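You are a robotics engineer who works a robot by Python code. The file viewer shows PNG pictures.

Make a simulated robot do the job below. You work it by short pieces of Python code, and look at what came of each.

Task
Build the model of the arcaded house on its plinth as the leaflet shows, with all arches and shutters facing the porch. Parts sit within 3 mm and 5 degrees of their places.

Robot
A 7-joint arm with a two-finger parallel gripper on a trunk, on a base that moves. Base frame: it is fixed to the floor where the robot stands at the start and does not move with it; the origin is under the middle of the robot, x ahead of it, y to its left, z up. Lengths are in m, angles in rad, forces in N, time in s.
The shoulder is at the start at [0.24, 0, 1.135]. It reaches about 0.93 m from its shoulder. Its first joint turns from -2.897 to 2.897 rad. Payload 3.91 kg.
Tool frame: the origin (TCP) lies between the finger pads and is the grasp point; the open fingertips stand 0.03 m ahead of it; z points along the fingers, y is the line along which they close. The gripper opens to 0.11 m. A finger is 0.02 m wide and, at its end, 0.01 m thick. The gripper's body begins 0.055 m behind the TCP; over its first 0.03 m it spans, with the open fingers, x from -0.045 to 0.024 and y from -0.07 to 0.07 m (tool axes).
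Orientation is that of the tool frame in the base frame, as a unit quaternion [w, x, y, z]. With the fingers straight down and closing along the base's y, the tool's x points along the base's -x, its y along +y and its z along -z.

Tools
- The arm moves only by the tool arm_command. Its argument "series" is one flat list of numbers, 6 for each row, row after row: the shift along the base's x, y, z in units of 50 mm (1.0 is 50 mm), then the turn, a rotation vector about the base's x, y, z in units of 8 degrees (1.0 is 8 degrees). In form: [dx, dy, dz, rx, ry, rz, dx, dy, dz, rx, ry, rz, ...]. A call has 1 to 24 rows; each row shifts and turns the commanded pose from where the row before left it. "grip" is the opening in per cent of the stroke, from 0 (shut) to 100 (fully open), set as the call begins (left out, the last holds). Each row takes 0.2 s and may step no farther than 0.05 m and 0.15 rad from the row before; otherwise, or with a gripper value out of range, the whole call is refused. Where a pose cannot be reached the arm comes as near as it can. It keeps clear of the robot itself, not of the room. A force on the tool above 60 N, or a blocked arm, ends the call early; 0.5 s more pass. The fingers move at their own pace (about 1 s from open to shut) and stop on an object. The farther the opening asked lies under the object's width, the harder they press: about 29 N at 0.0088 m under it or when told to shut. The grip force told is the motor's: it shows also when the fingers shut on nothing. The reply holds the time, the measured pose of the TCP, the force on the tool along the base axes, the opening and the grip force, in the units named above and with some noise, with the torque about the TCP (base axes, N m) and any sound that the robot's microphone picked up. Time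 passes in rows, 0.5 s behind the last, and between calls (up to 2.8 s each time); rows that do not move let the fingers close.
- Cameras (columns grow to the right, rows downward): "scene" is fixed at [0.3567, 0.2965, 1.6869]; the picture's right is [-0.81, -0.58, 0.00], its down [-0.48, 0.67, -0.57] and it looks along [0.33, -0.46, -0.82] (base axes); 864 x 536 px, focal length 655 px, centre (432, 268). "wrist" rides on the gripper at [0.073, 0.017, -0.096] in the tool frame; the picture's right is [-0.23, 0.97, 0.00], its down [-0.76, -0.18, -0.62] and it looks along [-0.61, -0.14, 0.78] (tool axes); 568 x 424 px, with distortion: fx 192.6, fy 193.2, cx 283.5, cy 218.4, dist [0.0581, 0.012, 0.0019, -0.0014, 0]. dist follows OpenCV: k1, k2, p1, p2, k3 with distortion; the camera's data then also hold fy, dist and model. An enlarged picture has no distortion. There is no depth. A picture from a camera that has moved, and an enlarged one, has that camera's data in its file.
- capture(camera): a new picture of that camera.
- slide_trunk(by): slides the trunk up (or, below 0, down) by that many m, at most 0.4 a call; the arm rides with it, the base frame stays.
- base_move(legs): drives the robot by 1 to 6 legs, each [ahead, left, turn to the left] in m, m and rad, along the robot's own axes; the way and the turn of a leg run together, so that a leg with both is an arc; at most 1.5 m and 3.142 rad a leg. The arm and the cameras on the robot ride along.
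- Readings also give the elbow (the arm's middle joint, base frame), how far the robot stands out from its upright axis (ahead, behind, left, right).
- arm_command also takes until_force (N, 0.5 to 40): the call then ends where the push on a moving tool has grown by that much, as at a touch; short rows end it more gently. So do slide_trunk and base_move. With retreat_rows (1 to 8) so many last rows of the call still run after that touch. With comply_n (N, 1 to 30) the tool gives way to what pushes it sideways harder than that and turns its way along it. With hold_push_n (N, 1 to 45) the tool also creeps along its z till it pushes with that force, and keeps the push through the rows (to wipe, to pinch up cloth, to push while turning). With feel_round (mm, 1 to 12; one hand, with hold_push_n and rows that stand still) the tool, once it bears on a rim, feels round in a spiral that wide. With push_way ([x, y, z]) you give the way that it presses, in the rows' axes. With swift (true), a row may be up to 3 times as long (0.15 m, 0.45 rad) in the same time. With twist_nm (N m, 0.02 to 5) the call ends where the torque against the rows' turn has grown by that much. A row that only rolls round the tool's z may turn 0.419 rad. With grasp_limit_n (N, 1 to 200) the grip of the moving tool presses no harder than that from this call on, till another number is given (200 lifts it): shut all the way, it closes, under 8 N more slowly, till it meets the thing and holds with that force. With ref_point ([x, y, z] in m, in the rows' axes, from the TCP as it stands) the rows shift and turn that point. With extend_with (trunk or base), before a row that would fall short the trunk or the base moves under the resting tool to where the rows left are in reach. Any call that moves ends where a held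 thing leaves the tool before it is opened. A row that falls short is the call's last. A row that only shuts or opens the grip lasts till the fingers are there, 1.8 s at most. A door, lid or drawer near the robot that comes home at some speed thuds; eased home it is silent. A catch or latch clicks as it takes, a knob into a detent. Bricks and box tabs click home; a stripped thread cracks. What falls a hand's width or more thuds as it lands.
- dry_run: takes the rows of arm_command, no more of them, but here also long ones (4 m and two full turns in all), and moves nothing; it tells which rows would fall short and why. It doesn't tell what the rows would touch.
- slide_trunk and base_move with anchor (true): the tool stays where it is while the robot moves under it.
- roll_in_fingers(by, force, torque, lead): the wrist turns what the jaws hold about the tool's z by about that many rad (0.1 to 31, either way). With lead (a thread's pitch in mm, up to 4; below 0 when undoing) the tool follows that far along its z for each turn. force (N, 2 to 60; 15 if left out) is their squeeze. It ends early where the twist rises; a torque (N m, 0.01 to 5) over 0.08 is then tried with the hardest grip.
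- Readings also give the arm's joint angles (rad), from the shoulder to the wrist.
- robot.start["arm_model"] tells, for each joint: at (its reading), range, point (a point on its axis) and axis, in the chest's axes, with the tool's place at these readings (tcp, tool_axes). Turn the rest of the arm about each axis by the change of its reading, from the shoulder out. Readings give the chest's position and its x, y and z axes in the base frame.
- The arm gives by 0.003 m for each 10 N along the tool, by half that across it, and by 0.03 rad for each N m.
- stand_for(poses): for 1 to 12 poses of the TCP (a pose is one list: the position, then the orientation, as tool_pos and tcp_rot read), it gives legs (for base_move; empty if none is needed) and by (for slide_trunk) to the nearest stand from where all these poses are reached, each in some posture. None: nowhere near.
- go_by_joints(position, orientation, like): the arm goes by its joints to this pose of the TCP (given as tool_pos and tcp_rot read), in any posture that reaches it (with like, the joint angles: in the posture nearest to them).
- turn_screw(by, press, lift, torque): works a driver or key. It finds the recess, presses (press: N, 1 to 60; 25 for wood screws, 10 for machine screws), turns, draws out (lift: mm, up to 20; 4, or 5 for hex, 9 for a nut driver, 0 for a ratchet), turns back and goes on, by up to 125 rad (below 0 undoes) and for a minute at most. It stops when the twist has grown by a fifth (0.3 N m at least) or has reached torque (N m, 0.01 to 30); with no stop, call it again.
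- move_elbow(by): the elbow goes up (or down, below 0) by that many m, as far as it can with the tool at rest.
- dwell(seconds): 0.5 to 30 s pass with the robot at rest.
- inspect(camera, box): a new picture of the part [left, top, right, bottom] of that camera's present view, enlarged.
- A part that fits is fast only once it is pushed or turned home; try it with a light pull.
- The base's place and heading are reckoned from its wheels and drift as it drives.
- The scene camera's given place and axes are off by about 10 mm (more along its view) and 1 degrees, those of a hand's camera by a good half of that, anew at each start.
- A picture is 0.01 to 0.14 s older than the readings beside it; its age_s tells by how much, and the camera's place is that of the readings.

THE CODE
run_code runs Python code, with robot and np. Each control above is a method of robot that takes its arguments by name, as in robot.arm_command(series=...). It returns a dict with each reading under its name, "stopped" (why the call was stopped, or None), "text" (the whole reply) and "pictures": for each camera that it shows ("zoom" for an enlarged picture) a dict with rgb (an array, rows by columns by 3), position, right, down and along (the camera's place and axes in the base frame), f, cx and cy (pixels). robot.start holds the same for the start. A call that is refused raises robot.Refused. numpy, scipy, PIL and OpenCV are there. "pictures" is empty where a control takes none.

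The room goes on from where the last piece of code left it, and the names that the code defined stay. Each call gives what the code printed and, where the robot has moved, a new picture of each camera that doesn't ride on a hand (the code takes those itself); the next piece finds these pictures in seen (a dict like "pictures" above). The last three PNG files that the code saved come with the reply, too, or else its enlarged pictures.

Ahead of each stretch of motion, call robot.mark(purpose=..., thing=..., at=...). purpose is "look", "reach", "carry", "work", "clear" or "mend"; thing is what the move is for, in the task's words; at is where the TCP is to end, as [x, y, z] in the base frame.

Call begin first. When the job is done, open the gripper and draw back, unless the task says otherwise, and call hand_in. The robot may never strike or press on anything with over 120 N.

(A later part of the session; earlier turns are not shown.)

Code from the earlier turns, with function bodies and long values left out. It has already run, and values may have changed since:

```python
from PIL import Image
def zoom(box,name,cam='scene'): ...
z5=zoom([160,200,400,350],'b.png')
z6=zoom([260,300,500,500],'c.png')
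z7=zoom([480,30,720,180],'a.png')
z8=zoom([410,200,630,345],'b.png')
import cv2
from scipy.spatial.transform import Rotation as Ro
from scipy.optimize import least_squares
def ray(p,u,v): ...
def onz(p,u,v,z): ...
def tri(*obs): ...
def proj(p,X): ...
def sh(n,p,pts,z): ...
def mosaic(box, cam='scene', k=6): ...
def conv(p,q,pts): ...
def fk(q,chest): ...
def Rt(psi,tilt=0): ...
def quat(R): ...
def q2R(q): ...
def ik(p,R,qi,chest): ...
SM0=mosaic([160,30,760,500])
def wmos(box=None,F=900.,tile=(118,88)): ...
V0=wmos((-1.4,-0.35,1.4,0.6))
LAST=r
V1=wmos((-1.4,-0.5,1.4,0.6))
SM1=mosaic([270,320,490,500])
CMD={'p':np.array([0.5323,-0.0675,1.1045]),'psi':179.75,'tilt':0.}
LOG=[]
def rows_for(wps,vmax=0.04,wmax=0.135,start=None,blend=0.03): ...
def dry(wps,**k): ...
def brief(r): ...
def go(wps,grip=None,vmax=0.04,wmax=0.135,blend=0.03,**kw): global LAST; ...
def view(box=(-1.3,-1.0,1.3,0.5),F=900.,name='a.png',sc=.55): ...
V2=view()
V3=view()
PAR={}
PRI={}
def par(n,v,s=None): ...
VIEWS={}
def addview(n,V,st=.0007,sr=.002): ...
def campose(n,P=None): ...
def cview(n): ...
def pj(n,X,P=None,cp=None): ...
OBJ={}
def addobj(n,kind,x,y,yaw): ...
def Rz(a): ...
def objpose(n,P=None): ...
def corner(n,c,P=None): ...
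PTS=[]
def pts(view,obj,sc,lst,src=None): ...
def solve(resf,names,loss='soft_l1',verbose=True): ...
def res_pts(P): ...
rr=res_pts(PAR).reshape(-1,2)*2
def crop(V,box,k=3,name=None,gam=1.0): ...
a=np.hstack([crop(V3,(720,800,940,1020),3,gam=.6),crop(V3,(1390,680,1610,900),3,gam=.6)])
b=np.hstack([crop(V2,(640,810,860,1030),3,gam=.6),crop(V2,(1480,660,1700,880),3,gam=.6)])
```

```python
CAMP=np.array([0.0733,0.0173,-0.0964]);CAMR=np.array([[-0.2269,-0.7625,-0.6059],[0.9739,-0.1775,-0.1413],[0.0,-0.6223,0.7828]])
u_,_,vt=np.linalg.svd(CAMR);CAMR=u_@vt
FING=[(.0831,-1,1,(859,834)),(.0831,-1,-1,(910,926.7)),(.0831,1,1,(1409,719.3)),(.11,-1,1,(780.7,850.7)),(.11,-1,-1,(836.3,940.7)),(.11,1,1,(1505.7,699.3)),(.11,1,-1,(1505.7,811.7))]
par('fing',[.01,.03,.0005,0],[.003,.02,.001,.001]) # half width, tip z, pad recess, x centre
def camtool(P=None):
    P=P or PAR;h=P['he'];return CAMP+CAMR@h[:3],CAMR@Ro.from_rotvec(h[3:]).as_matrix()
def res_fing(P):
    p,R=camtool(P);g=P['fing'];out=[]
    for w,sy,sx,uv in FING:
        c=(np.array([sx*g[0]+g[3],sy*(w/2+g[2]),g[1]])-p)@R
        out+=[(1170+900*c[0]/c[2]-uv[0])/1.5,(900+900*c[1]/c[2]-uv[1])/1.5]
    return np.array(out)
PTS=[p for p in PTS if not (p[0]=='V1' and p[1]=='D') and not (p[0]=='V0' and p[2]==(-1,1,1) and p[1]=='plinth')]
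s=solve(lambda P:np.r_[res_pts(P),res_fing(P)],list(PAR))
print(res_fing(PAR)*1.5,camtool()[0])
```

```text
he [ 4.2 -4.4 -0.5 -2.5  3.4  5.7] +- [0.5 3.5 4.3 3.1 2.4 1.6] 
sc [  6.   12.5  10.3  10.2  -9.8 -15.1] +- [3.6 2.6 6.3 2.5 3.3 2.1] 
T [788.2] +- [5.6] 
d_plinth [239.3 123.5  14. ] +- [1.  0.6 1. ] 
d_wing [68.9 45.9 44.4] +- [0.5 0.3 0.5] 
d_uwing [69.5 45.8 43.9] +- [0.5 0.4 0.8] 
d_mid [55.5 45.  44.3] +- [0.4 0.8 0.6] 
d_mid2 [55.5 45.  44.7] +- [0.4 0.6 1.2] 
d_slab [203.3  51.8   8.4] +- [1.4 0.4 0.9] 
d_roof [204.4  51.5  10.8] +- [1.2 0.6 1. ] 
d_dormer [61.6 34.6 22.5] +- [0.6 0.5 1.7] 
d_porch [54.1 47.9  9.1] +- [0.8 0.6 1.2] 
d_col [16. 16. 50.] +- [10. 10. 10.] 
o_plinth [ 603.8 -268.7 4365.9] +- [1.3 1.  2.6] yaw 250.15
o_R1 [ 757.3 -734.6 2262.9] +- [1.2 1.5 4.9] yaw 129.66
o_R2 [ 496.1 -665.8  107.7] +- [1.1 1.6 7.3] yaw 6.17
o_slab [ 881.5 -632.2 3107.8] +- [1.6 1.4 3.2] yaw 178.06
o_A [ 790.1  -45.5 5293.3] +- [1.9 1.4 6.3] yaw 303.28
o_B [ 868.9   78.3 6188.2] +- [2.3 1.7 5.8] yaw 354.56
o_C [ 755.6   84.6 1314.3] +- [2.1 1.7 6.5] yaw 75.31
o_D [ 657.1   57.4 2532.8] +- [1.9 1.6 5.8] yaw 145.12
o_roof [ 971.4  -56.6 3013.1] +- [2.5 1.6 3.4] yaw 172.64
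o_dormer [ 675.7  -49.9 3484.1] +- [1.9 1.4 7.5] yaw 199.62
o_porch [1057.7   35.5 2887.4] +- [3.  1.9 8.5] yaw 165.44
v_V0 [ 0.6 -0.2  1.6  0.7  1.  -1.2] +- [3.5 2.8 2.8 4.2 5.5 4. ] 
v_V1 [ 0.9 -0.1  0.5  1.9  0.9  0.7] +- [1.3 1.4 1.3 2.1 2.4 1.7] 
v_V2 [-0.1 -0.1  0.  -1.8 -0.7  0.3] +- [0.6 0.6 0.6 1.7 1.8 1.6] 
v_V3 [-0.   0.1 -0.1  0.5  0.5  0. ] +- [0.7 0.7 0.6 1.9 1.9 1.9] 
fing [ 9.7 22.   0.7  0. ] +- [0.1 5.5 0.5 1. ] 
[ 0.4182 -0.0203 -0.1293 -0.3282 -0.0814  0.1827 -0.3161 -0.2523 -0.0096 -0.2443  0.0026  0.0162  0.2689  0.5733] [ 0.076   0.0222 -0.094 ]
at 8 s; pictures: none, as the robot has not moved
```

```python
from scipy.ndimage import map_coordinates,gaussian_filter1d
def box_edges(n,view,kinds='tvb',skip_facade=True):
    t,R=objpose(n);p,_=campose(view);d=PAR['d_'+OBJ[n]['kind']];c=R.T@(p-t)
    vis={('x',1):c[0]>d[0]/2,('x',-1):c[0]<-d[0]/2,('y',1):c[1]>d[1]/2,('y',-1):c[1]<-d[1]/2}
    k=OBJ[n]['kind'];fac=skip_facade and k in('wing','uwing','mid','mid2');E=[]
    if k in('dormer',): kinds=kinds.replace('v','').replace('b','')
    for s_ in(1,-1):
        if 't' in kinds:
            if k!='porch': E.append(((s_,-1,1),(s_,1,1)))
            elif True: E.append(((s_,-1,1),(s_,1,1)))
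            if not(fac and s_==-1) and k!='porch': E.append(((-1,s_,1),(1,s_,1)))
        if 'b' in kinds:
            if vis['x',s_]: E.append(((s_,-1,0),(s_,1,0)))
            if vis['y',s_] and not(fac and s_==-1): E.append(((-1,s_,0),(1,s_,0)))
        if 'v' in kinds and d[2]>.03:
            for s2 in(1,-1):
                if (vis['x',s_] or vis['y',s2]) and not(fac and s2==-1): E.append(((s_,s2,0),(s_,s2,1)))
    return E
def sample(im,P): return np.stack([map_coordinates(im[...,c],[P[...,1],P[...,0]],order=1,mode='nearest',output=float) for c in range(3)],-1)
def fingermask(V,uv):
    im=V['rgb'];c=sample(im,uv);return (c[...,2]>c[...,1]*1.08+2)&(c[...,2]>c[...,0]*0.95)
def find_edge(view,a,b,rad=5,step=7,thr=2.5,maxn=14):
    V=VIEWS[view];L=np.linalg.norm(b-a)
    if L<14 or L>9000: return None
    e=(b-a)/L;nn=np.array([-e[1],e[0]]);ts=np.linspace(.08,.92,int(np.clip(L/step,4,60)))
    C=a+ts[:,None]*(b-a);H,W=V['rgb'].shape[:2]
    C=C[(C[:,0]>rad+4)&(C[:,0]<W-rad-4)&(C[:,1]>rad+4)&(C[:,1]<H-rad-4)]
    if len(C)<3: return None
    o=np.arange(-rad-3,rad+3.01,.25)
    G=C[:,None,None,:]+o[None,:,None,None]*nn+np.arange(-2,3)[None,None,:,None]*e
    prof=sample(V['rgb'],G).mean(2)
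    bad=fingermask(V,G[:,:,2]).mean(1)>.1 if V.get('cam')=='wrist' else np.zeros(len(C),bool)
    bad|=(prof.sum(-1).min(1)<3)
    g=np.linalg.norm(gaussian_filter1d(prof,3.5,axis=1,order=1),axis=-1)*4
    gi=g[:,12:-12];k=gi.argmax(1);ok=(gi.max(1)>thr)&(k>0)&(k<gi.shape[1]-1)&~bad
    if ok.sum()<3: return None
    off=o[12:-12][k][ok];Cc=C[ok];tt=(Cc-a)@e
    best=None
    for i in range(len(tt)):
        for j in range(i+1,len(tt),2):
            m=(off[j]-off[i])/(tt[j]-tt[i]);inl=np.abs(off-off[i]-m*(tt-tt[i]))<.7
            if abs(m)<.08 and (best is None or inl.sum()>best.sum()): best=inl
    if best is None or best.sum()<max(3,.35*ok.sum()): return None
    co=np.polyfit(tt[best],off[best],1);t2=np.array([tt[best].min(),tt[best].max()])
    return a+t2[:,None]*e+np.polyval(co,t2)[:,None]*nn
EDG={}
def track(view,n,kinds='tvb',rad=5,edges=None,**k):
    out=[]
    for c0,c1 in edges or box_edges(n,view,kinds):
        X=corner(n,[c0,c1]);p,R=campose(view)
        if ((X-p)@R[:,2]).min()<.02: continue
        a,b=pj(view,X);q=find_edge(view,a,b,rad,**k)
        if q is not None: out.append((c0,c1,q,1.2 if c0[2]==c1[2]==0 else .6))
    EDG[view,n]=out;return len(out)
def res_edges(P,keys=None):
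    out=[];cp={}
    for (v,n) in (keys if keys is not None else EDG):
        L=EDG[v,n]
        if not L: continue
        if v not in cp: cp[v]=campose(v,P)
        uv=pj(v,corner(n,[c for l in L for c in l[:2]],P),cp=cp[v]).reshape(-1,2,2)
        e=uv[:,1]-uv[:,0];e/=np.linalg.norm(e,axis=1)[:,None];Q=np.array([l[2] for l in L])-uv[:,:1]
        out.append(((Q[...,1]*e[:,None,0]-Q[...,0]*e[:,None,1])/np.array([l[3] for l in L])[:,None]).ravel())
    return np.concatenate(out) if out else np.zeros(0)
def overlay(view,objs,name='a.png',box=None,k=None,extra=None,gam=1):
    V=VIEWS[view]
    if box is None:
        uv=np.vstack([pj(view,corner(n,[(i,j,l) for i in(-1,1) for j in(-1,1) for l in(0,1)])) for n in objs])
        H,W=V['rgb'].shape[:2];box=[int(max(0,uv[:,0].min()-40)),int(max(0,uv[:,1].min()-40)),int(min(W,uv[:,0].max()+40)),int(min(H,uv[:,1].max()+40))]
    k=k or min(3,1300/(box[2]-box[0]),1000/(box[3]-box[1]));im=crop(V,box,k,gam=gam).copy()
    tr=lambda p:tuple(int(round(x*8)) for x in (np.array(p)-box[:2]+.5)*k-.5)
    for n in objs:
        for c0,c1 in box_edges(n,view,skip_facade=False):
            a,b=pj(view,corner(n,[c0,c1]));cv2.line(im,tr(a),tr(b),(0,255,0),1,cv2.LINE_AA,3)
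        for l in EDG.get((view,n),[]):
            for q in l[2]: cv2.circle(im,tr(q),20,(255,255,0),1,cv2.LINE_AA,3)
    if extra is not None:
        for q in pj(view,extra): cv2.circle(im,tr(q),12,(0,255,255),-1,cv2.LINE_AA,3)
    if name: Image.fromarray(im).save(name)
    return im
PAIRS=[('S',n) for n in ['plinth','R1','R2','slab','A','B','roof','porch']]+[('S1',n) for n in['C','D','dormer']]+[('V0',n) for n in['plinth','A','B','C','D','roof']]+[('V1',n) for n in['plinth','R1','A','B','D','roof','dormer','slab']]+[('V2',n) for n in['plinth','R2','slab']]+[('V3',n) for n in['R1','slab']]
for it in range(2):
    for v,n in PAIRS: track(v,n,rad=5 if it==0 else 3)
    s=solve(lambda P:np.r_[res_pts(P)/3,res_fing(P),res_edges(P)],list(PAR),loss='cauchy',verbose=it==1)
print(np.median(np.abs(res_edges(PAR))))
overlay('V3',['R1','slab'],'a.png');overlay('V2',['plinth'],'b.png');overlay('S',['plinth'],'c.png');
```

```text
he [ 3.8 -4.4 -0.6 -3.1  6.   6.4] +- [0.4 3.4 4.3 1.6 1.7 1.4] 
sc [  2.1  11.6   9.2  10.6 -13.6 -14.1] +- [2.1 1.9 5.6 0.9 1.  1.7] 
T [787.8] +- [5.4] 
d_plinth [239.2 124.3  15.3] +- [0.6 0.3 0.3] 
d_wing [70.  46.2 44.9] +- [0.2 0.5 0.2] 
d_uwing [70.  45.9 44.9] +- [0.2 0.6 0.3] 
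d_mid [56.  45.4 44.7] +- [0.2 1.5 0.3] 
d_mid2 [55.9 45.1 44.9] +- [0.2 1.1 0.4] 
d_slab [204.4  52.1   9.7] +- [0.5 0.2 0.2] 
d_roof [203.5  51.8  14.4] +- [0.6 0.2 0.3] 
d_dormer [62.4 35.7 24.3] +- [0.2 0.2 0.5] 
d_porch [55.2 48.2 10.1] +- [0.3 1.2 0.4] 
d_col [16. 16. 50.] +- [10. 10. 10.] 
o_plinth [ 603.8 -268.8 4367.3] +- [1.2 0.9 1.8] yaw 250.23
o_R1 [ 757.9 -735.1 2266.8] +- [1.1 1.3 2.6] yaw 129.88
o_R2 [ 496.5 -664.7  102.1] +- [0.9 1.4 2.8] yaw 5.85
o_slab [ 882.  -632.  3109.7] +- [1.3 1.3 2.1] yaw 178.17
o_A [ 790.1  -45.4 5293.4] +- [1.7 1.2 2.9] yaw 303.29
o_B [ 869.6   78.3 6199.8] +- [1.9 1.4 2.4] yaw 355.22
o_C [ 755.5   84.3 1310.7] +- [1.9 1.4 2.8] yaw 75.10
o_D [ 656.8   57.3 2533.7] +- [1.7 1.3 2.5] yaw 145.17
o_roof [ 970.8  -56.1 3012.1] +- [1.9 1.3 2. ] yaw 172.58
o_dormer [ 675.2  -49.8 3479.6] +- [1.5 1.1 3. ] yaw 199.37
o_porch [1058.7   35.2 2883.9] +- [2.2 1.6 4.8] yaw 165.24
v_V0 [-0.4  0.8  1.4 -1.1  0.2 -0.4] +- [1.4 1.6 0.9 1.6 1.7 1.4] 
v_V1 [ 0.3  0.  -0.  -0.   0.2  1. ] +- [1.  1.  0.7 1.4 1.6 1.3] 
v_V2 [-0.  -0.2  0.  -1.3  0.3 -0.3] +- [0.6 0.6 0.5 1.4 1.5 1.3] 
v_V3 [-0.1  0.1 -0.1  0.7 -1.   0.2] +- [0.6 0.7 0.5 1.7 1.4 1.4] 
fing [ 9.7 21.8  0.7  0. ] +- [0.1 5.5 0.5 0.9] 
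0.19473396701843892
at 8 s; pictures: a.png, b.png, c.png
```

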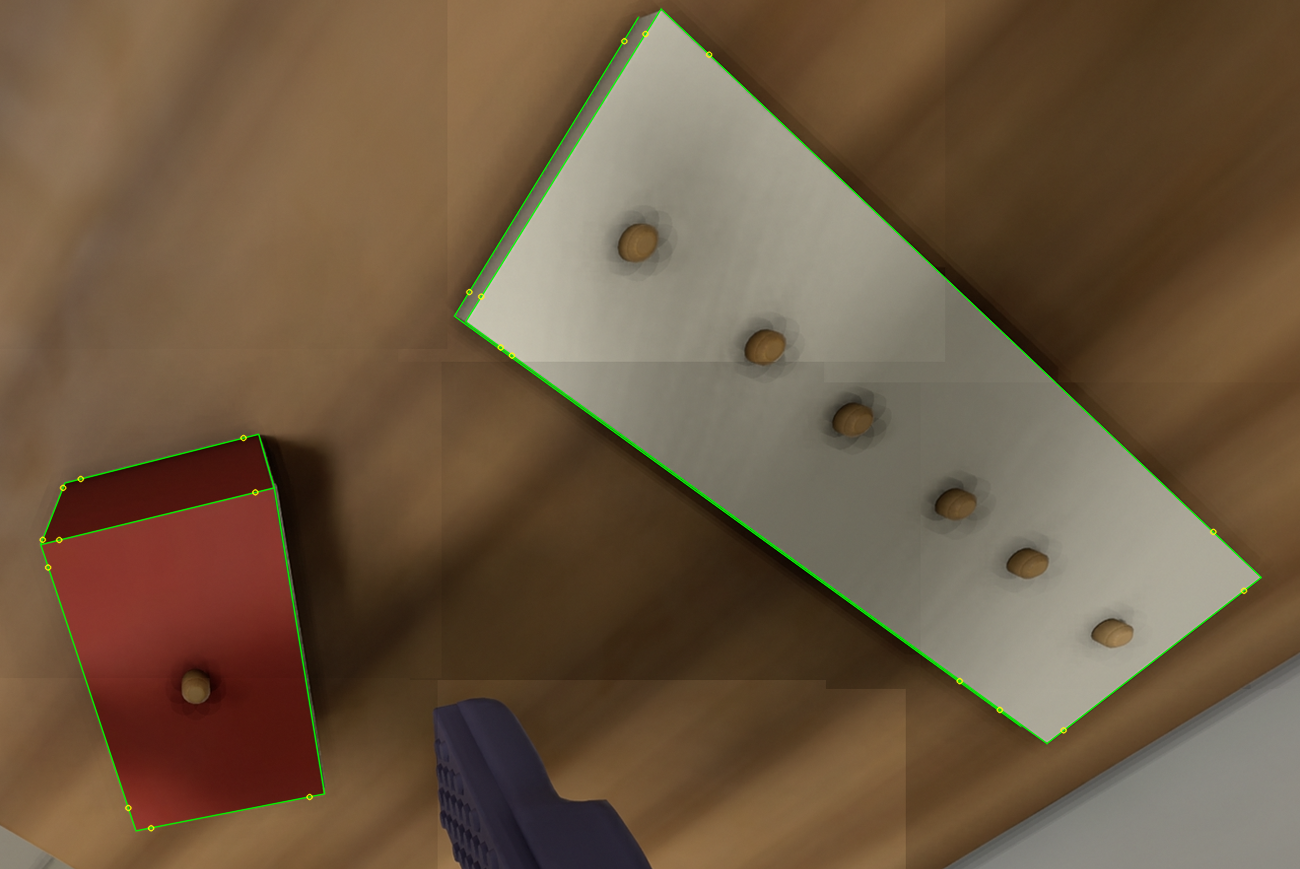

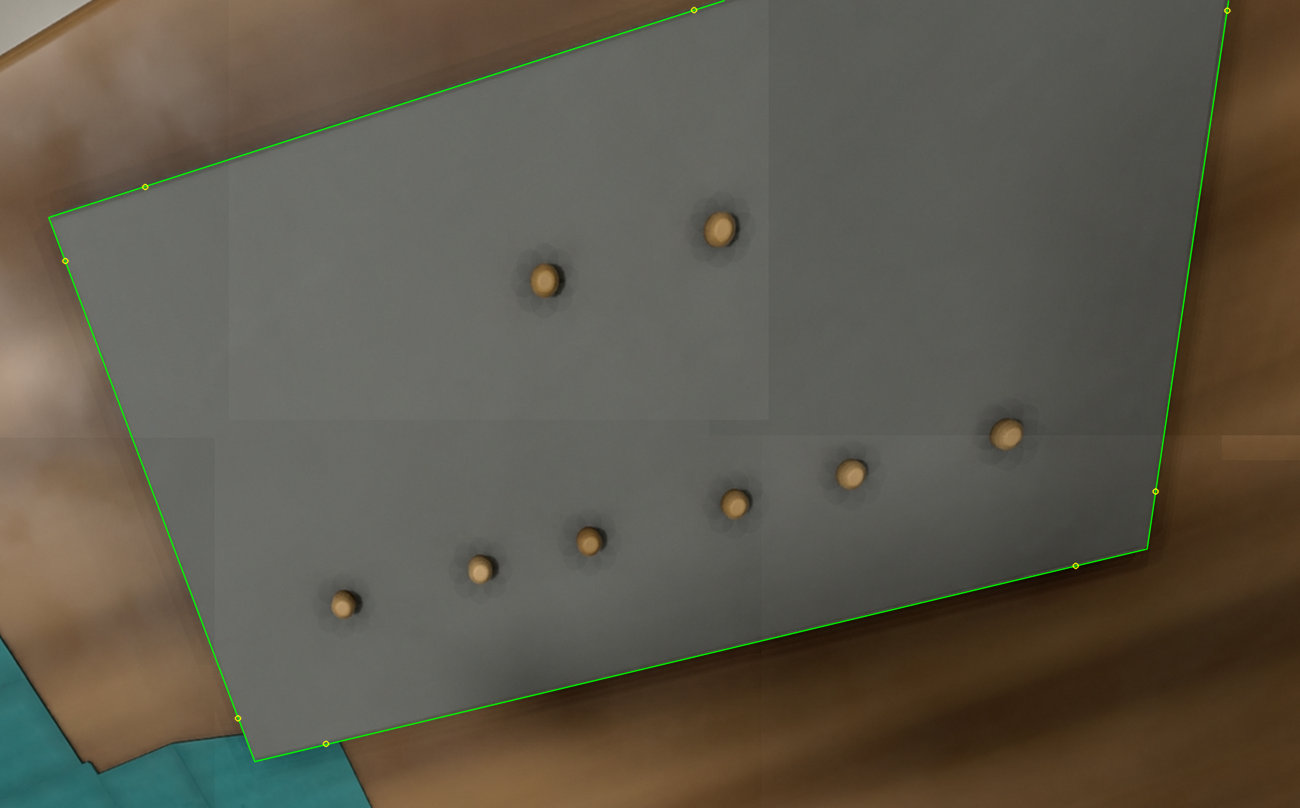

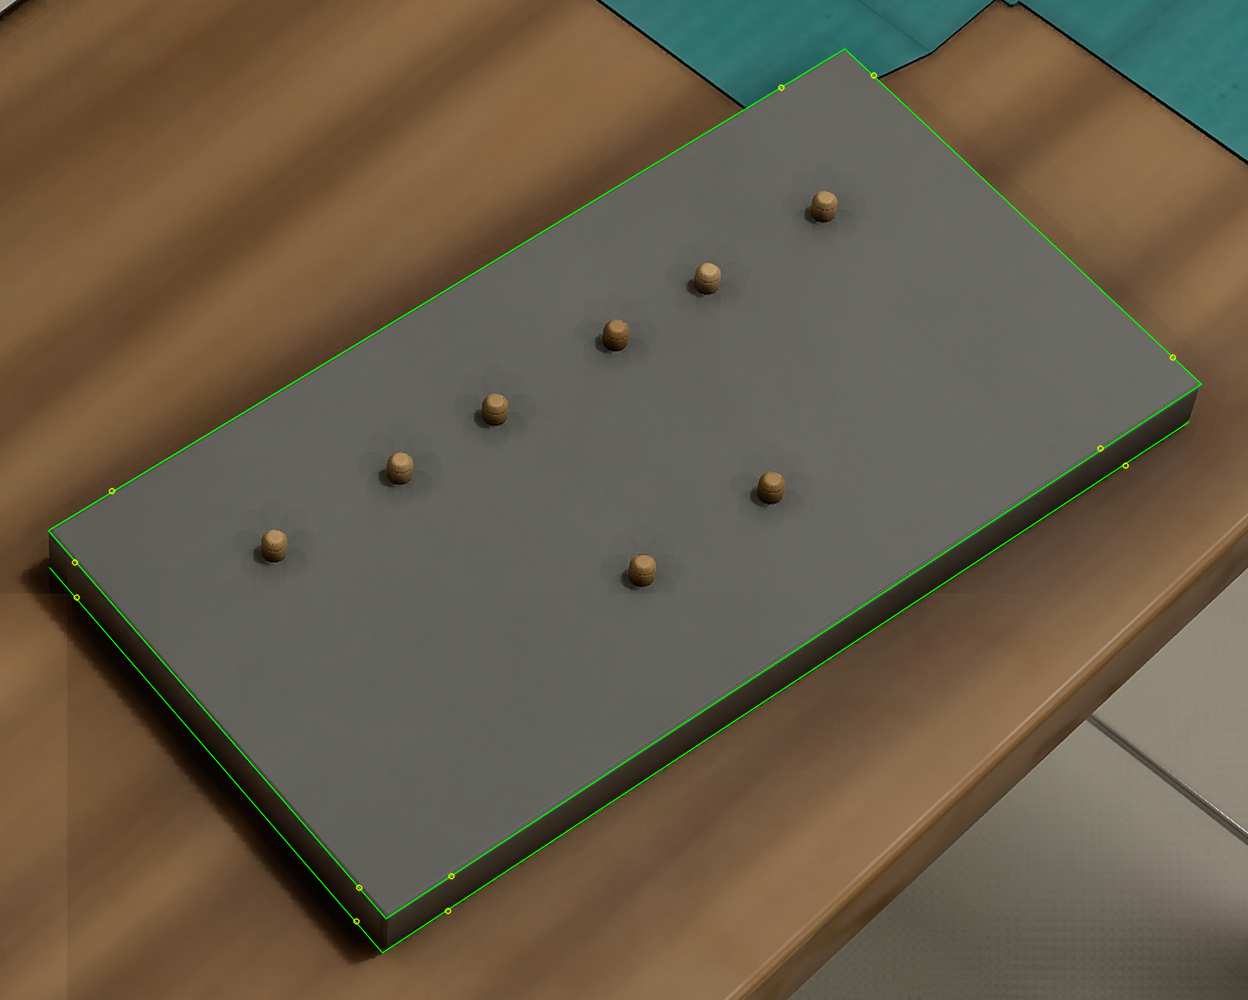

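```python
def pegblob(view,X,rmm=7):
    V=VIEWS[view];p,R=campose(view);dep=(X-p)@R[:,2]
    if dep<.02: return None
    c=pj(view,X)[0];sc=V['f']/dep*.001;r=int(rmm*sc*1.3)+3;H,W=V['rgb'].shape[:2]
    x0,y0=int(c[0])-r,int(c[1])-r
    if x0<0 or y0<0 or x0+2*r>=W or y0+2*r>=H: return None
    im=cv2.GaussianBlur(cv2.resize(V['rgb'][y0:y0+2*r,x0:x0+2*r],None,fx=3,fy=3,interpolation=cv2.INTER_CUBIC).astype('f4'),(0,0),2)+1
    gr=im[...,1]/im[...,0];br=im[...,2]/im[...,0]
    m=((gr>.5)&(gr<.9)&(br<.66)).astype('u1');m=cv2.morphologyEx(m,cv2.MORPH_OPEN,np.ones((5,5),'u1'))
    n,lab,st,ce=cv2.connectedComponentsWithStats(m);best=None
    for i in range(1,n):
        a=st[i,4]/9/sc**2;x,y,w,h=st[i,:4]
        if 18<a<110 and x>0 and y>0 and x+w<m.shape[1] and y+h<m.shape[0]:
            hull=cv2.convexHull(np.argwhere(lab==i)[:,::-1].astype('i4'));M=cv2.moments(hull)
            if st[i,4]/M['m00']<.88: continue
            q=(np.array([M['m10'],M['m01']])/M['m00']+.5)/3-.5+[x0,y0]
            if best is None or np.linalg.norm(q-c)<np.linalg.norm(best-c): best=q
    return best
def local(n,l,P=None):
    t,R=objpose(n,P);return t+np.array(l,float)@R.T
for n,lst,vs in [('plinth',[(x,.027) for x in(-.082,-.046,-.018,.018,.046,.082)]+[(-.019,-.027),(.019,-.027)],['S','V0','V1','V2']),('slab',[(x,0) for x in(-.082,-.046,-.018,.018,.046,.082)],['S','V1','V2','V3']),('R1',[(0,0)],['S','V1','V3']),('A',[(0,0)],['S','V0','V1']),('B',[(0,0)],['S','V0','V1']),('C',[(0,0)],['S','V0']),('roof',[(-.017,0),(.017,0)],['S','V0','V1','V2'])]:
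    h=PAR['d_'+OBJ[n]['kind']][2]-(.005 if n=='roof' else 0);t,R=objpose(n)
    for l in lst:
        X=local(n,[*l,h+.003]);ob=[(v,pegblob(v,X)) for v in vs];ob=[(cview(v),*q) for v,q in ob if q is not None]
        if len(ob)>1:
            Y,e=tri(*ob);print(n,((Y-t)@R*1000).round(2),np.array(e)*1000)
        elif ob: print(n,'single',((onz(*ob[0],X[2])-t)@R*1000).round(2))
```

```text
plinth [-82.    27.03  18.16] [0.1 0.3 0.1 0.4]
plinth [-45.98  27.01  18.18] [0.1 0.2 0.1 0.3]
plinth [-18.21  26.92  18.4 ] [0.1 0.2 0.1 0.3]
plinth [17.74 26.87 18.52] [0.  0.2 0.1 0.3]
plinth [45.42 26.86 18.42] [0.  0.2 0.  0.2]
plinth [81.43 26.81 18.57] [0.  0.2 0.  0.2]
plinth [-19.22 -26.96  18.27] [0.  0.2 0.1 0.3]
plinth [ 18.67 -27.06  18.46] [0.  0.2 0.  0.2]
slab single [-81.48  -0.07  12.71]
slab [-45.31  -0.02  12.65] [0.1 0.1]
slab [-17.62  -0.03  12.55] [0.1 0.1]
slab [18.4  -0.06 12.48] [0.1 0.1 0.  0.1]
slab [46.21 -0.05 12.54] [0.1 0.1 0.1 0. ]
slab [82.17 -0.05 12.52] [0.1 0.1 0.  0. ]
R1 [ 0.37  0.36 48.5 ] [0.2 0.2 0.2]
A [ 0.16 -0.35 48.13] [0.2 0.1 0.1]
B [-0.2  -0.12 48.02] [0.2 0.1 0.1]
C [-0.12  0.27 48.76] [0.3 0.3]
roof [-17.41   0.11  13.29] [0.3 0.2 0.4 0.4]
roof [18.31  0.16 13.06] [0.3 0.2 0.4 0.4]
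at 8 s; pictures: none, as the robot has not moved
```

```python
for k,v in dict(wing=[.07,.046,.045],uwing=[.07,.046,.045],mid=[.056,.046,.045],mid2=[.056,.046,.045],slab=[.204,.052,.010],roof=[.204,.052,.0148]).items(): par('d_'+k,v,.00015)
ROW=(-.082,-.046,-.018,.018,.046,.082)
PEGS={'plinth':[(x,.027,.0184) for x in ROW]+[(-.019,-.027,.0184),(.019,-.027,.0184)],'slab':[(x,0,.0129) for x in ROW],'roof':[(-.018,0,.0131),(.018,0,.0131)]}
for k in('wing','uwing','mid','mid2'): PEGS[k]=[(0,0,.0482)]
PG={}
def trackp(view,n,idx=None,tol=.003):
    out=[]
    for i,l in enumerate(PEGS.get(OBJ[n]['kind'],[])):
        if idx is not None and i not in idx: continue
        X=local(n,l);q=pegblob(view,X)
        if q is not None:
            p,R=campose(view)
            if np.linalg.norm(q-pj(view,X)[0])*((X-p)@R[:,2])/VIEWS[view]['f']<tol: out.append((l,q))
    PG[view,n]=out;return len(out)
def res_pegs(P,keys=None):
    out=[np.zeros(0)]
    for v,n in (keys if keys is not None else PG):
        L=PG.get((v,n))
        if L: out.append(((pj(v,local(n,[l[0] for l in L],P),P)-np.array([l[1] for l in L]))/1.0).ravel())
    return np.concatenate(out)
for v,n in PAIRS: trackp(v,n)
s=solve(lambda P:np.r_[res_pts(P)/3,res_fing(P),res_edges(P),res_pegs(P)],list(PAR),loss='cauchy',verbose=False)
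def toolpose(v,P=None):
    p,R=campose(v,P);pc,Rc=camtool(P);Rt_=R@Rc.T;return p-Rt_@pc,Rt_
def ypr(R):
    psi=np.degrees(np.arctan2(R[1,0],R[0,0]));return psi,np.degrees(Ro.from_matrix(Rt(psi).T@R).as_rotvec())
for v in('V1','V2','V3'): p,R=toolpose(v);print(v,p,ypr(R),VIEWS[v].get('cmd'))
def sync(v):
    p,R=toolpose(v);psi=np.degrees(np.arctan2(-R[0,1]*-1,-R[1,1]))
    psi=np.degrees(np.arctan2(R[0,1],-R[1,1]));psi=CMD['psi']+(psi-CMD['psi']+180)%360-180
    print('sync',(p-CMD['p'])*1000,round(psi-CMD['psi'],2),'lean',np.degrees(Ro.from_matrix(Rt(psi,CMD['tilt']).T@R).as_rotvec()).round(2))
    CMD.update(p=p.copy(),psi=psi)
sync('V3')
o=PAR['o_R1'];T=PAR['T'][0];print(o,T,PAR['fing'],PAR['he'])
robot.mark(purpose='reach',thing='ground-floor arcade wing',at=[o[0],o[1],T+.035])
r=go([([o[0],o[1],T+.085],np.degrees(o[2])),([o[0],o[1],T+.035],np.degrees(o[2]))],grip=62,vmax=.022)
addview('V4',view((-.8,-.9,.8,.5)))
```

```text
V1 [ 0.5318 -0.0689  1.1045] (np.float64(179.7258549210978), array([ 0.0715, -0.0691,  0.    ])) None
V2 [ 0.6159 -0.3336  1.0008] (np.float64(160.05548234565637), array([-0.1048, -0.0649, -0.0001])) {'p': array([ 0.615, -0.33 ,  1.   ]), 'psi': np.float64(160.0), 'tilt': np.float64(0.0)}
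V3 [ 0.7507 -0.7325  0.9158] (np.float64(130.21091198294874), array([-0.1604,  0.0007,  0.    ])) {'p': array([ 0.75 , -0.73 ,  0.915]), 'psi': np.float64(130.0), 'tilt': np.float64(0.0)}
sync [ 0.6963 -2.4737  0.8408] 0.21 lean [-0.16  0.   -0.  ]
[ 0.7578 -0.7355  2.2665] 0.7870026907648936 [ 0.0097  0.0219  0.0007 -0.0001] [ 0.0038 -0.0043 -0.0005 -0.0025  0.0055  0.0065]
t 9.6 stop None pos [0.7552, -0.7347, 0.8206] rot [-0.001, 0.425, 0.905, 0.0] F [-2.5, -1.1, 0.4] Tq [-0.05, 0.03, -0.01] w 0.0681 0.6 q [0.281, 1.503, 1.78, 1.033, 1.522, 1.358, 2.7] chest z 1.133
    ["joints allow a turn about the tool's z of: [0.175, -5.76]"]
   cmd [ 0.7578 -0.7355  0.822 ] 129.86 0.0
cam in cmd frame [ 0.0745  0.0161 -0.0953] [-0.231  -0.7626 -0.6042  0.973  -0.1812 -0.1433 -0.0001 -0.621   0.7838]
cam in read frame [ 0.0724  0.0172 -0.0966]
at 10 s; pictures: scene, a.png
```

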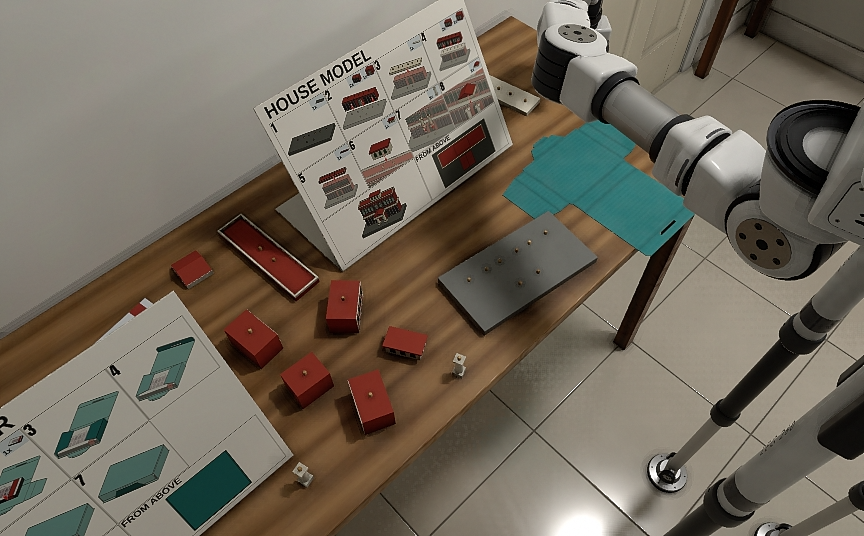

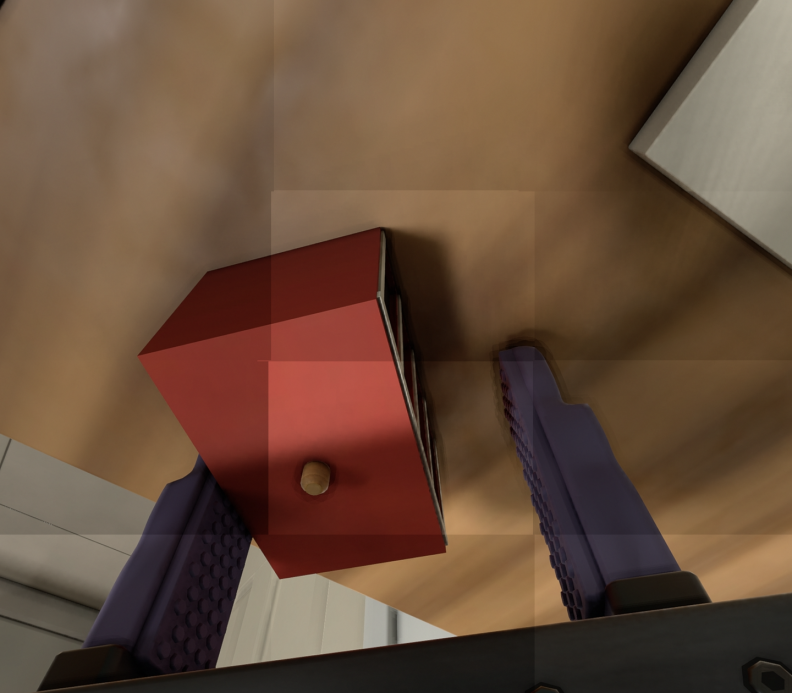

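```python
def fitview(v,objs,rads=(14,6,3),kinds='tvb',free=None,verbose=False,pegs=True):
    for rad in rads:
        for n in objs:
            track(v,n,kinds,rad=rad)
            if pegs: trackp(v,n)
        keys=[(v,n) for n in objs]
        solve(lambda P:np.r_[res_edges(P,keys),res_pegs(P,keys)],free or ['v_'+v],loss='cauchy',verbose=False)
    r=res_edges(PAR,keys);print(v,'edges',[len(EDG[k]) for k in keys],'pegs',[len(PG.get(k,[])) for k in keys],'med',np.median(abs(r)).round(2),'max',abs(r).max().round(1),'v',PAR['v_'+v]*1000)
def rel(v,n):
    p,R=toolpose(v);t,Ro_=objpose(n);l=R.T@(t-p)
    M=np.diag([1,-1,-1.])@R.T@Ro_
    return l,np.degrees(Ro.from_matrix(M).as_rotvec())
fitview('V4',['R1','slab'])
print(rel('V4','R1'),toolpose('V4')[0])
overlay('V4',['R1'],'a.png');
```

```text
V4 edges [1, 4] pegs [0, 0] med 0.5 max 2.2 v [ 0.2038 -0.0214 -0.154  -0.301  -0.4031 -0.2909]
(array([-0.0012,  0.0013,  0.0337]), array([0.0422, 0.0569, 0.2592])) [ 0.756  -0.7355  0.8207]
at 10 s; pictures: a.png
```

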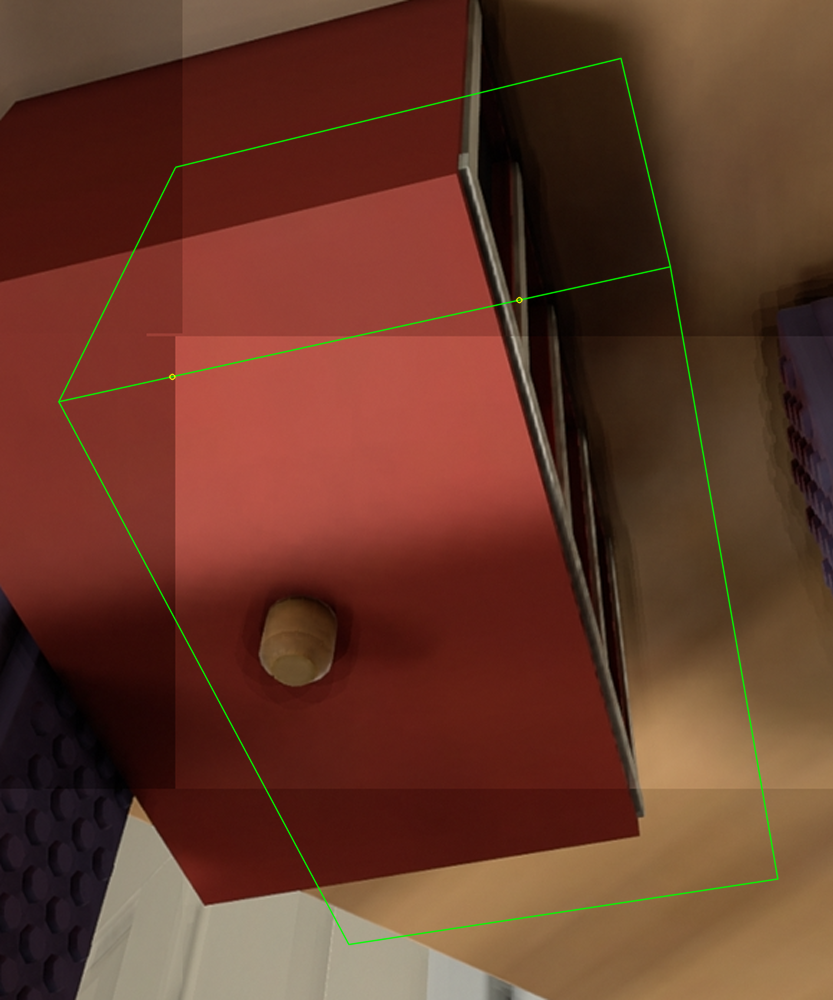

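```python
addobj('R1b','wing',*PAR['o_R1'][:2],130)
PAR['v_V4']=np.zeros(6)
k=.55;NP=[('V4','R1b',c,np.array(uv)/k) for c,uv in [((1,1,1),(139,355)),((1,-1,1),(376,298)),((-1,-1,1),(445,552)),((-1,1,1),(280,578)),((1,1,0),(208,271)),((1,-1,0),(381,228))]]
def res_l(P,L): return np.concatenate([(pj(v,corner(o,c,P),P)[0]-uv)/2.0 for v,o,c,uv in L])
solve(lambda P:res_l(P,NP),['o_R1b']);print(res_l(PAR,NP)*2)
print(rel('V4','R1b'))
overlay('V4',['R1b','slab'],'a.png');
z=zoom([500,0,644,110],'b.png')
print(LOG[-1][1]['text'])
```

```text
o_R1b [ 741.6 -735.9 2267.2] +- [0.1 0.1 3.1] yaw 129.90
[-2.1225  0.1078  1.6666  0.8497  2.3967  1.0019 -0.9436  2.1919 -0.4175  0.0408 -0.161  -2.7739]
(array([ 0.0087, -0.0112,  0.0338]), array([0.0355, 0.0849, 0.2815]))
time: 9.6
tool_pos: [0.7552, -0.7347, 0.8206]
tcp_rot: [-0.001, 0.425, 0.905, 0.0]
force: [-2.5, -1.1, 0.4]
wrist_torque: [-0.05, 0.03, -0.01]
gripper_width: 0.0681
finger_force: 0.6
joint angles: [0.281, 1.503, 1.78, 1.033, 1.522, 1.358, 2.7]
elbow: [0.6331, -0.4024, 1.1011]
joints allow a turn about the tool's z of: [0.175, -5.76]
trunk travel left (down, up): [-0.65, 0.032]
robot x, y, heading: [0.06, -0.2638, -0.004]
stands out: [0.756, 0.34, 0.34, 0.519]
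chest position: [0.2007, -0.2676, 1.133]
chest axes: [[1.0, -0.004, 0.0001], [0.004, 1.0, 0.0], [-0.0001, 0.0, 1.0]]
at 10 s; pictures: a.png, b.png
```

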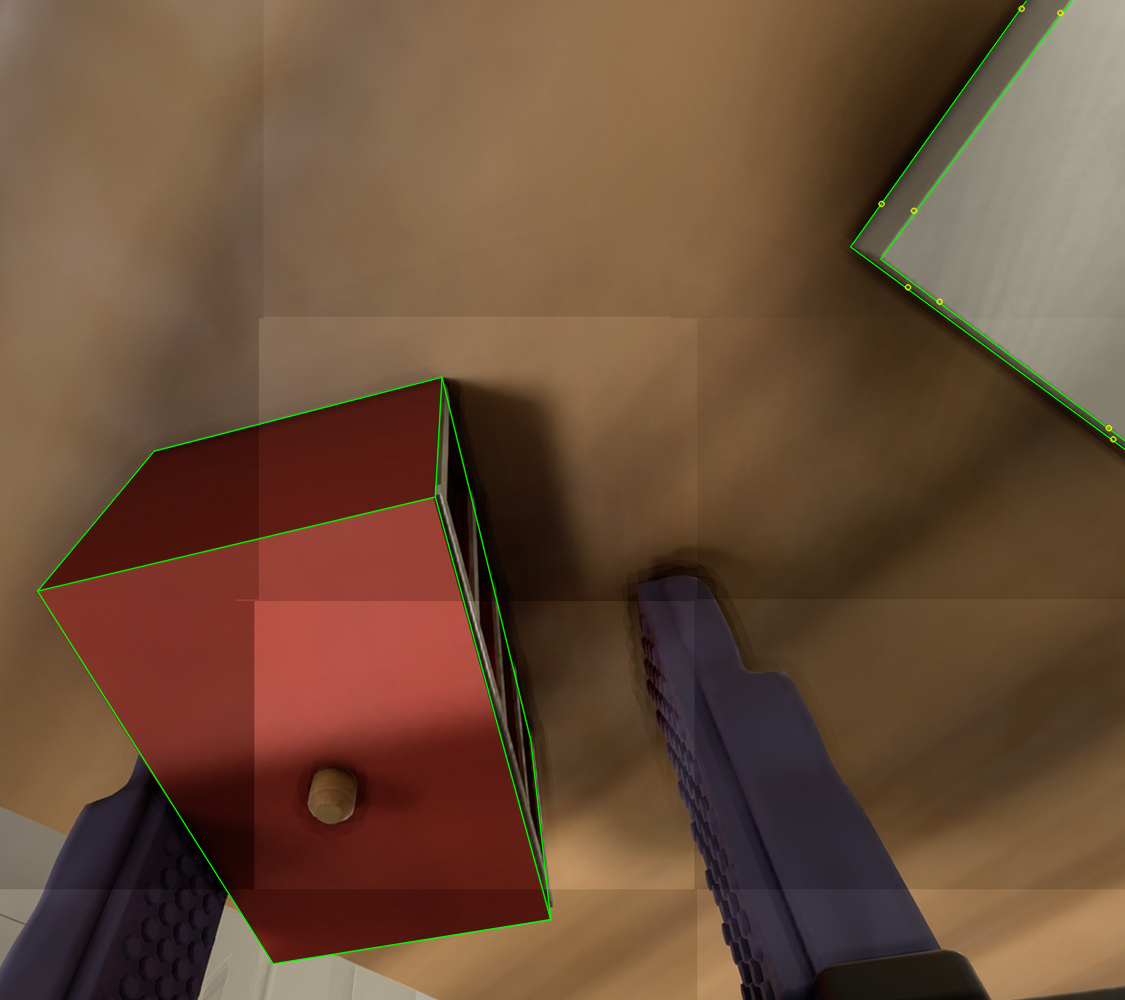

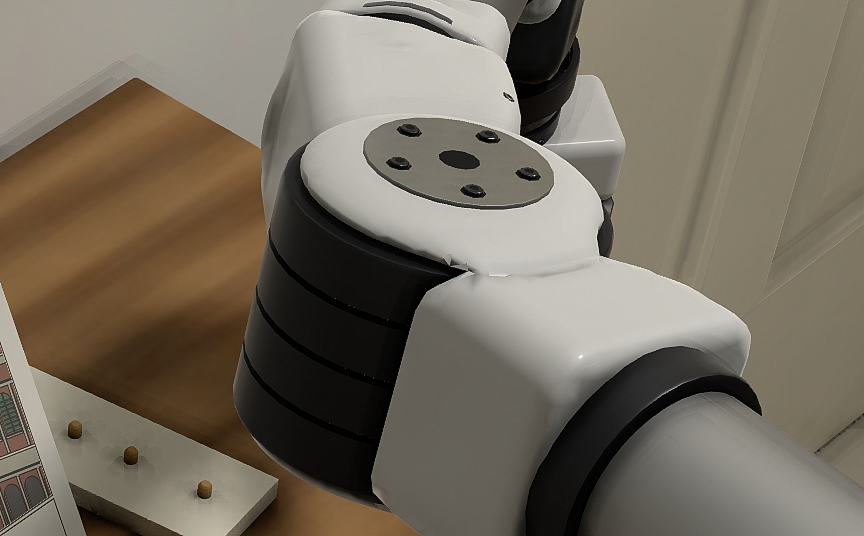

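```python
o=PAR['o_R1b']
robot.mark(purpose='mend',thing='ground-floor arcade wing',at=[o[0],o[1],T+.035])
r=go([([o[0]+.0005,o[1],T+.0355],np.degrees(o[2]))],vmax=.012)
addview('V5',view((-.8,-.9,.8,.5),name=None))
addobj('R1c','wing',*PAR['o_R1b'][:2],129.9)
fitview('V5',['slab'],rads=(6,3));fitview('V5',['R1c'],free=['o_R1c'])
print(PAR['o_R1c'],rel('V5','R1c'));overlay('V5',['R1c','slab'],'a.png');
```

```text
t 10.6 stop None pos [0.7412, -0.7344, 0.8228] rot [0.0, 0.425, 0.905, 0.001] F [-0.4, 0.9, 0.4] Tq [0.03, 0.0, 0.01] w 0.0681 0.0 q [0.264, 1.51, 1.785, 1.101, 1.529, 1.354, 2.648] chest z 1.133
    ["joints allow a turn about the tool's z of: [0.349, -5.585]"]
   cmd [ 0.7421 -0.7359  0.8225] 129.9 0.0
cam in cmd frame [ 0.0734  0.018  -0.0952] [-0.2323 -0.7617 -0.6048  0.9727 -0.1829 -0.1435 -0.0014 -0.6215  0.7834]
cam in read frame [ 0.0719  0.0176 -0.0948]
V5 edges [4] pegs [0] med 0.48 max 2.4 v [-0.1957  0.3239  0.1992  0.0409  0.5579  0.4778]
V5 edges [5] pegs [1] med 0.5 max 2.7 v [-0.1957  0.3239  0.1992  0.0409  0.5579  0.4778]
[ 0.7421 -0.7356  2.2693] (array([-0.0005, -0.0004,  0.0344]), array([0.0694, 0.0506, 0.4135]))
at 11 s; pictures: scene, a.png
```

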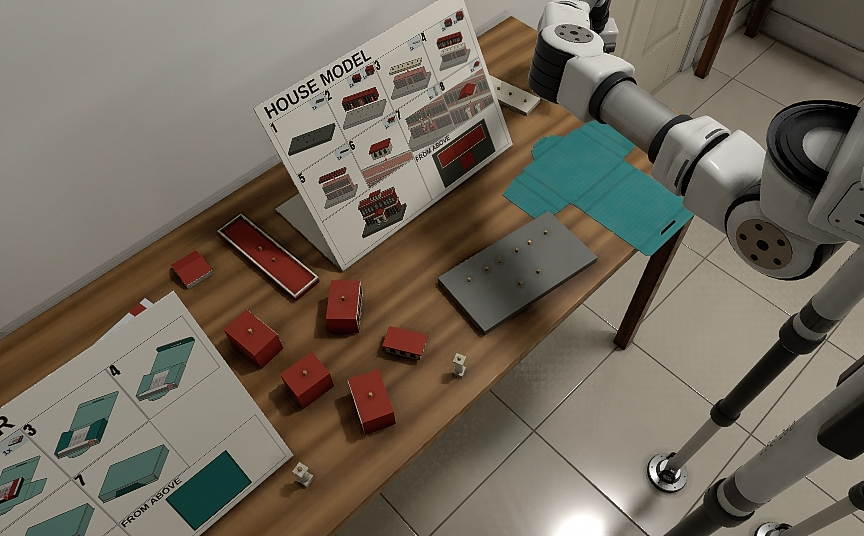

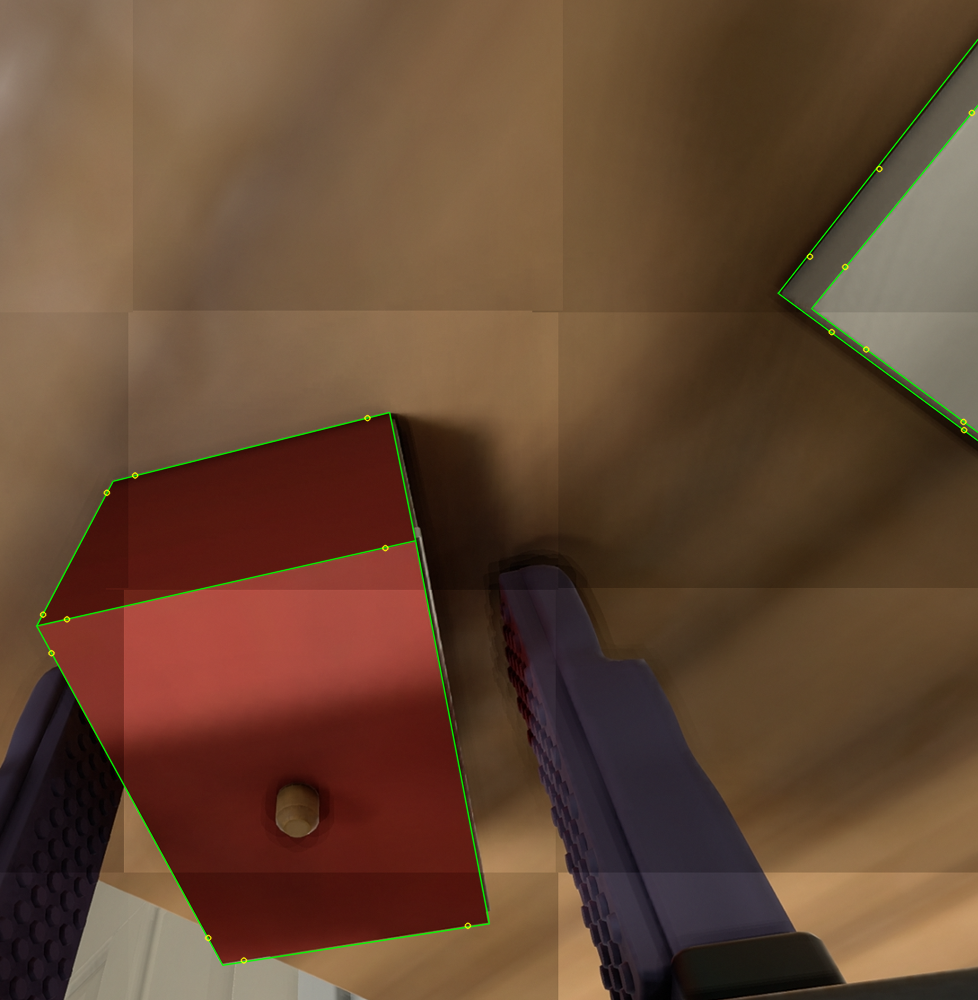

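```python
def grip(g,n=1,**kw):
    global LAST
    r=robot.arm_command(series=[0.]*6*n,grip=g,**kw);LAST=r;brief(r);return r
robot.mark(purpose='reach',thing='ground-floor arcade wing',at=CMD['p'].tolist())
r=grip(0)
assert 0.040<r['gripper_width']<0.05
pl=np.degrees(PAR['o_plinth'][2]);X=local('plinth',[.064,.027,.015]);print(X,pl)
robot.mark(purpose='carry',thing='ground-floor arcade wing',at=(X+[0,0,.0345]).tolist())
p0=CMD['p'].copy()
r=go([(p0+[0,0,.085],130),(X+[0,0,.11],pl),(X+[0,0,.0345+.02],pl)],blend=.05)
addview('V6',view())
```

```text
t 11.9 stop None pos [0.741, -0.7346, 0.8228] rot [0.0, 0.425, 0.905, 0.001] F [0.3, 0.2, -0.3] Tq [-0.02, 0.0, -0.01] w 0.0453 29.0 q [0.265, 1.51, 1.785, 1.101, 1.529, 1.354, 2.648] chest z 1.133
    ['mean force: [-0.21, -0.02, 0.17]', "joints allow a turn about the tool's z of: [0.349, -5.585]"]
[ 0.6077 -0.3378  0.802 ] 250.19737360716562
t 16.4 stop None pos [0.6082, -0.335, 0.8567] rot [0.0, -0.575, 0.818, -0.001] F [-0.9, -0.1, -0.7] Tq [0.0, 0.02, 0.02] w 0.0453 29.0 q [-0.93, 1.775, 1.897, 2.41, 1.676, 1.201, 0.447] chest z 1.133
    ["joints allow a turn about the tool's z of: [2.443, -3.491]"]
   cmd [ 0.6077 -0.3378  0.8565] 250.2 0.0
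cam in cmd frame [ 0.0697  0.0175 -0.0967] [-0.2287 -0.7624 -0.6053  0.9736 -0.1785 -0.1431  0.0011 -0.622   0.7831]
cam in read frame [ 0.0726  0.0169 -0.0964]
at 16 s; pictures: scene, a.png
```

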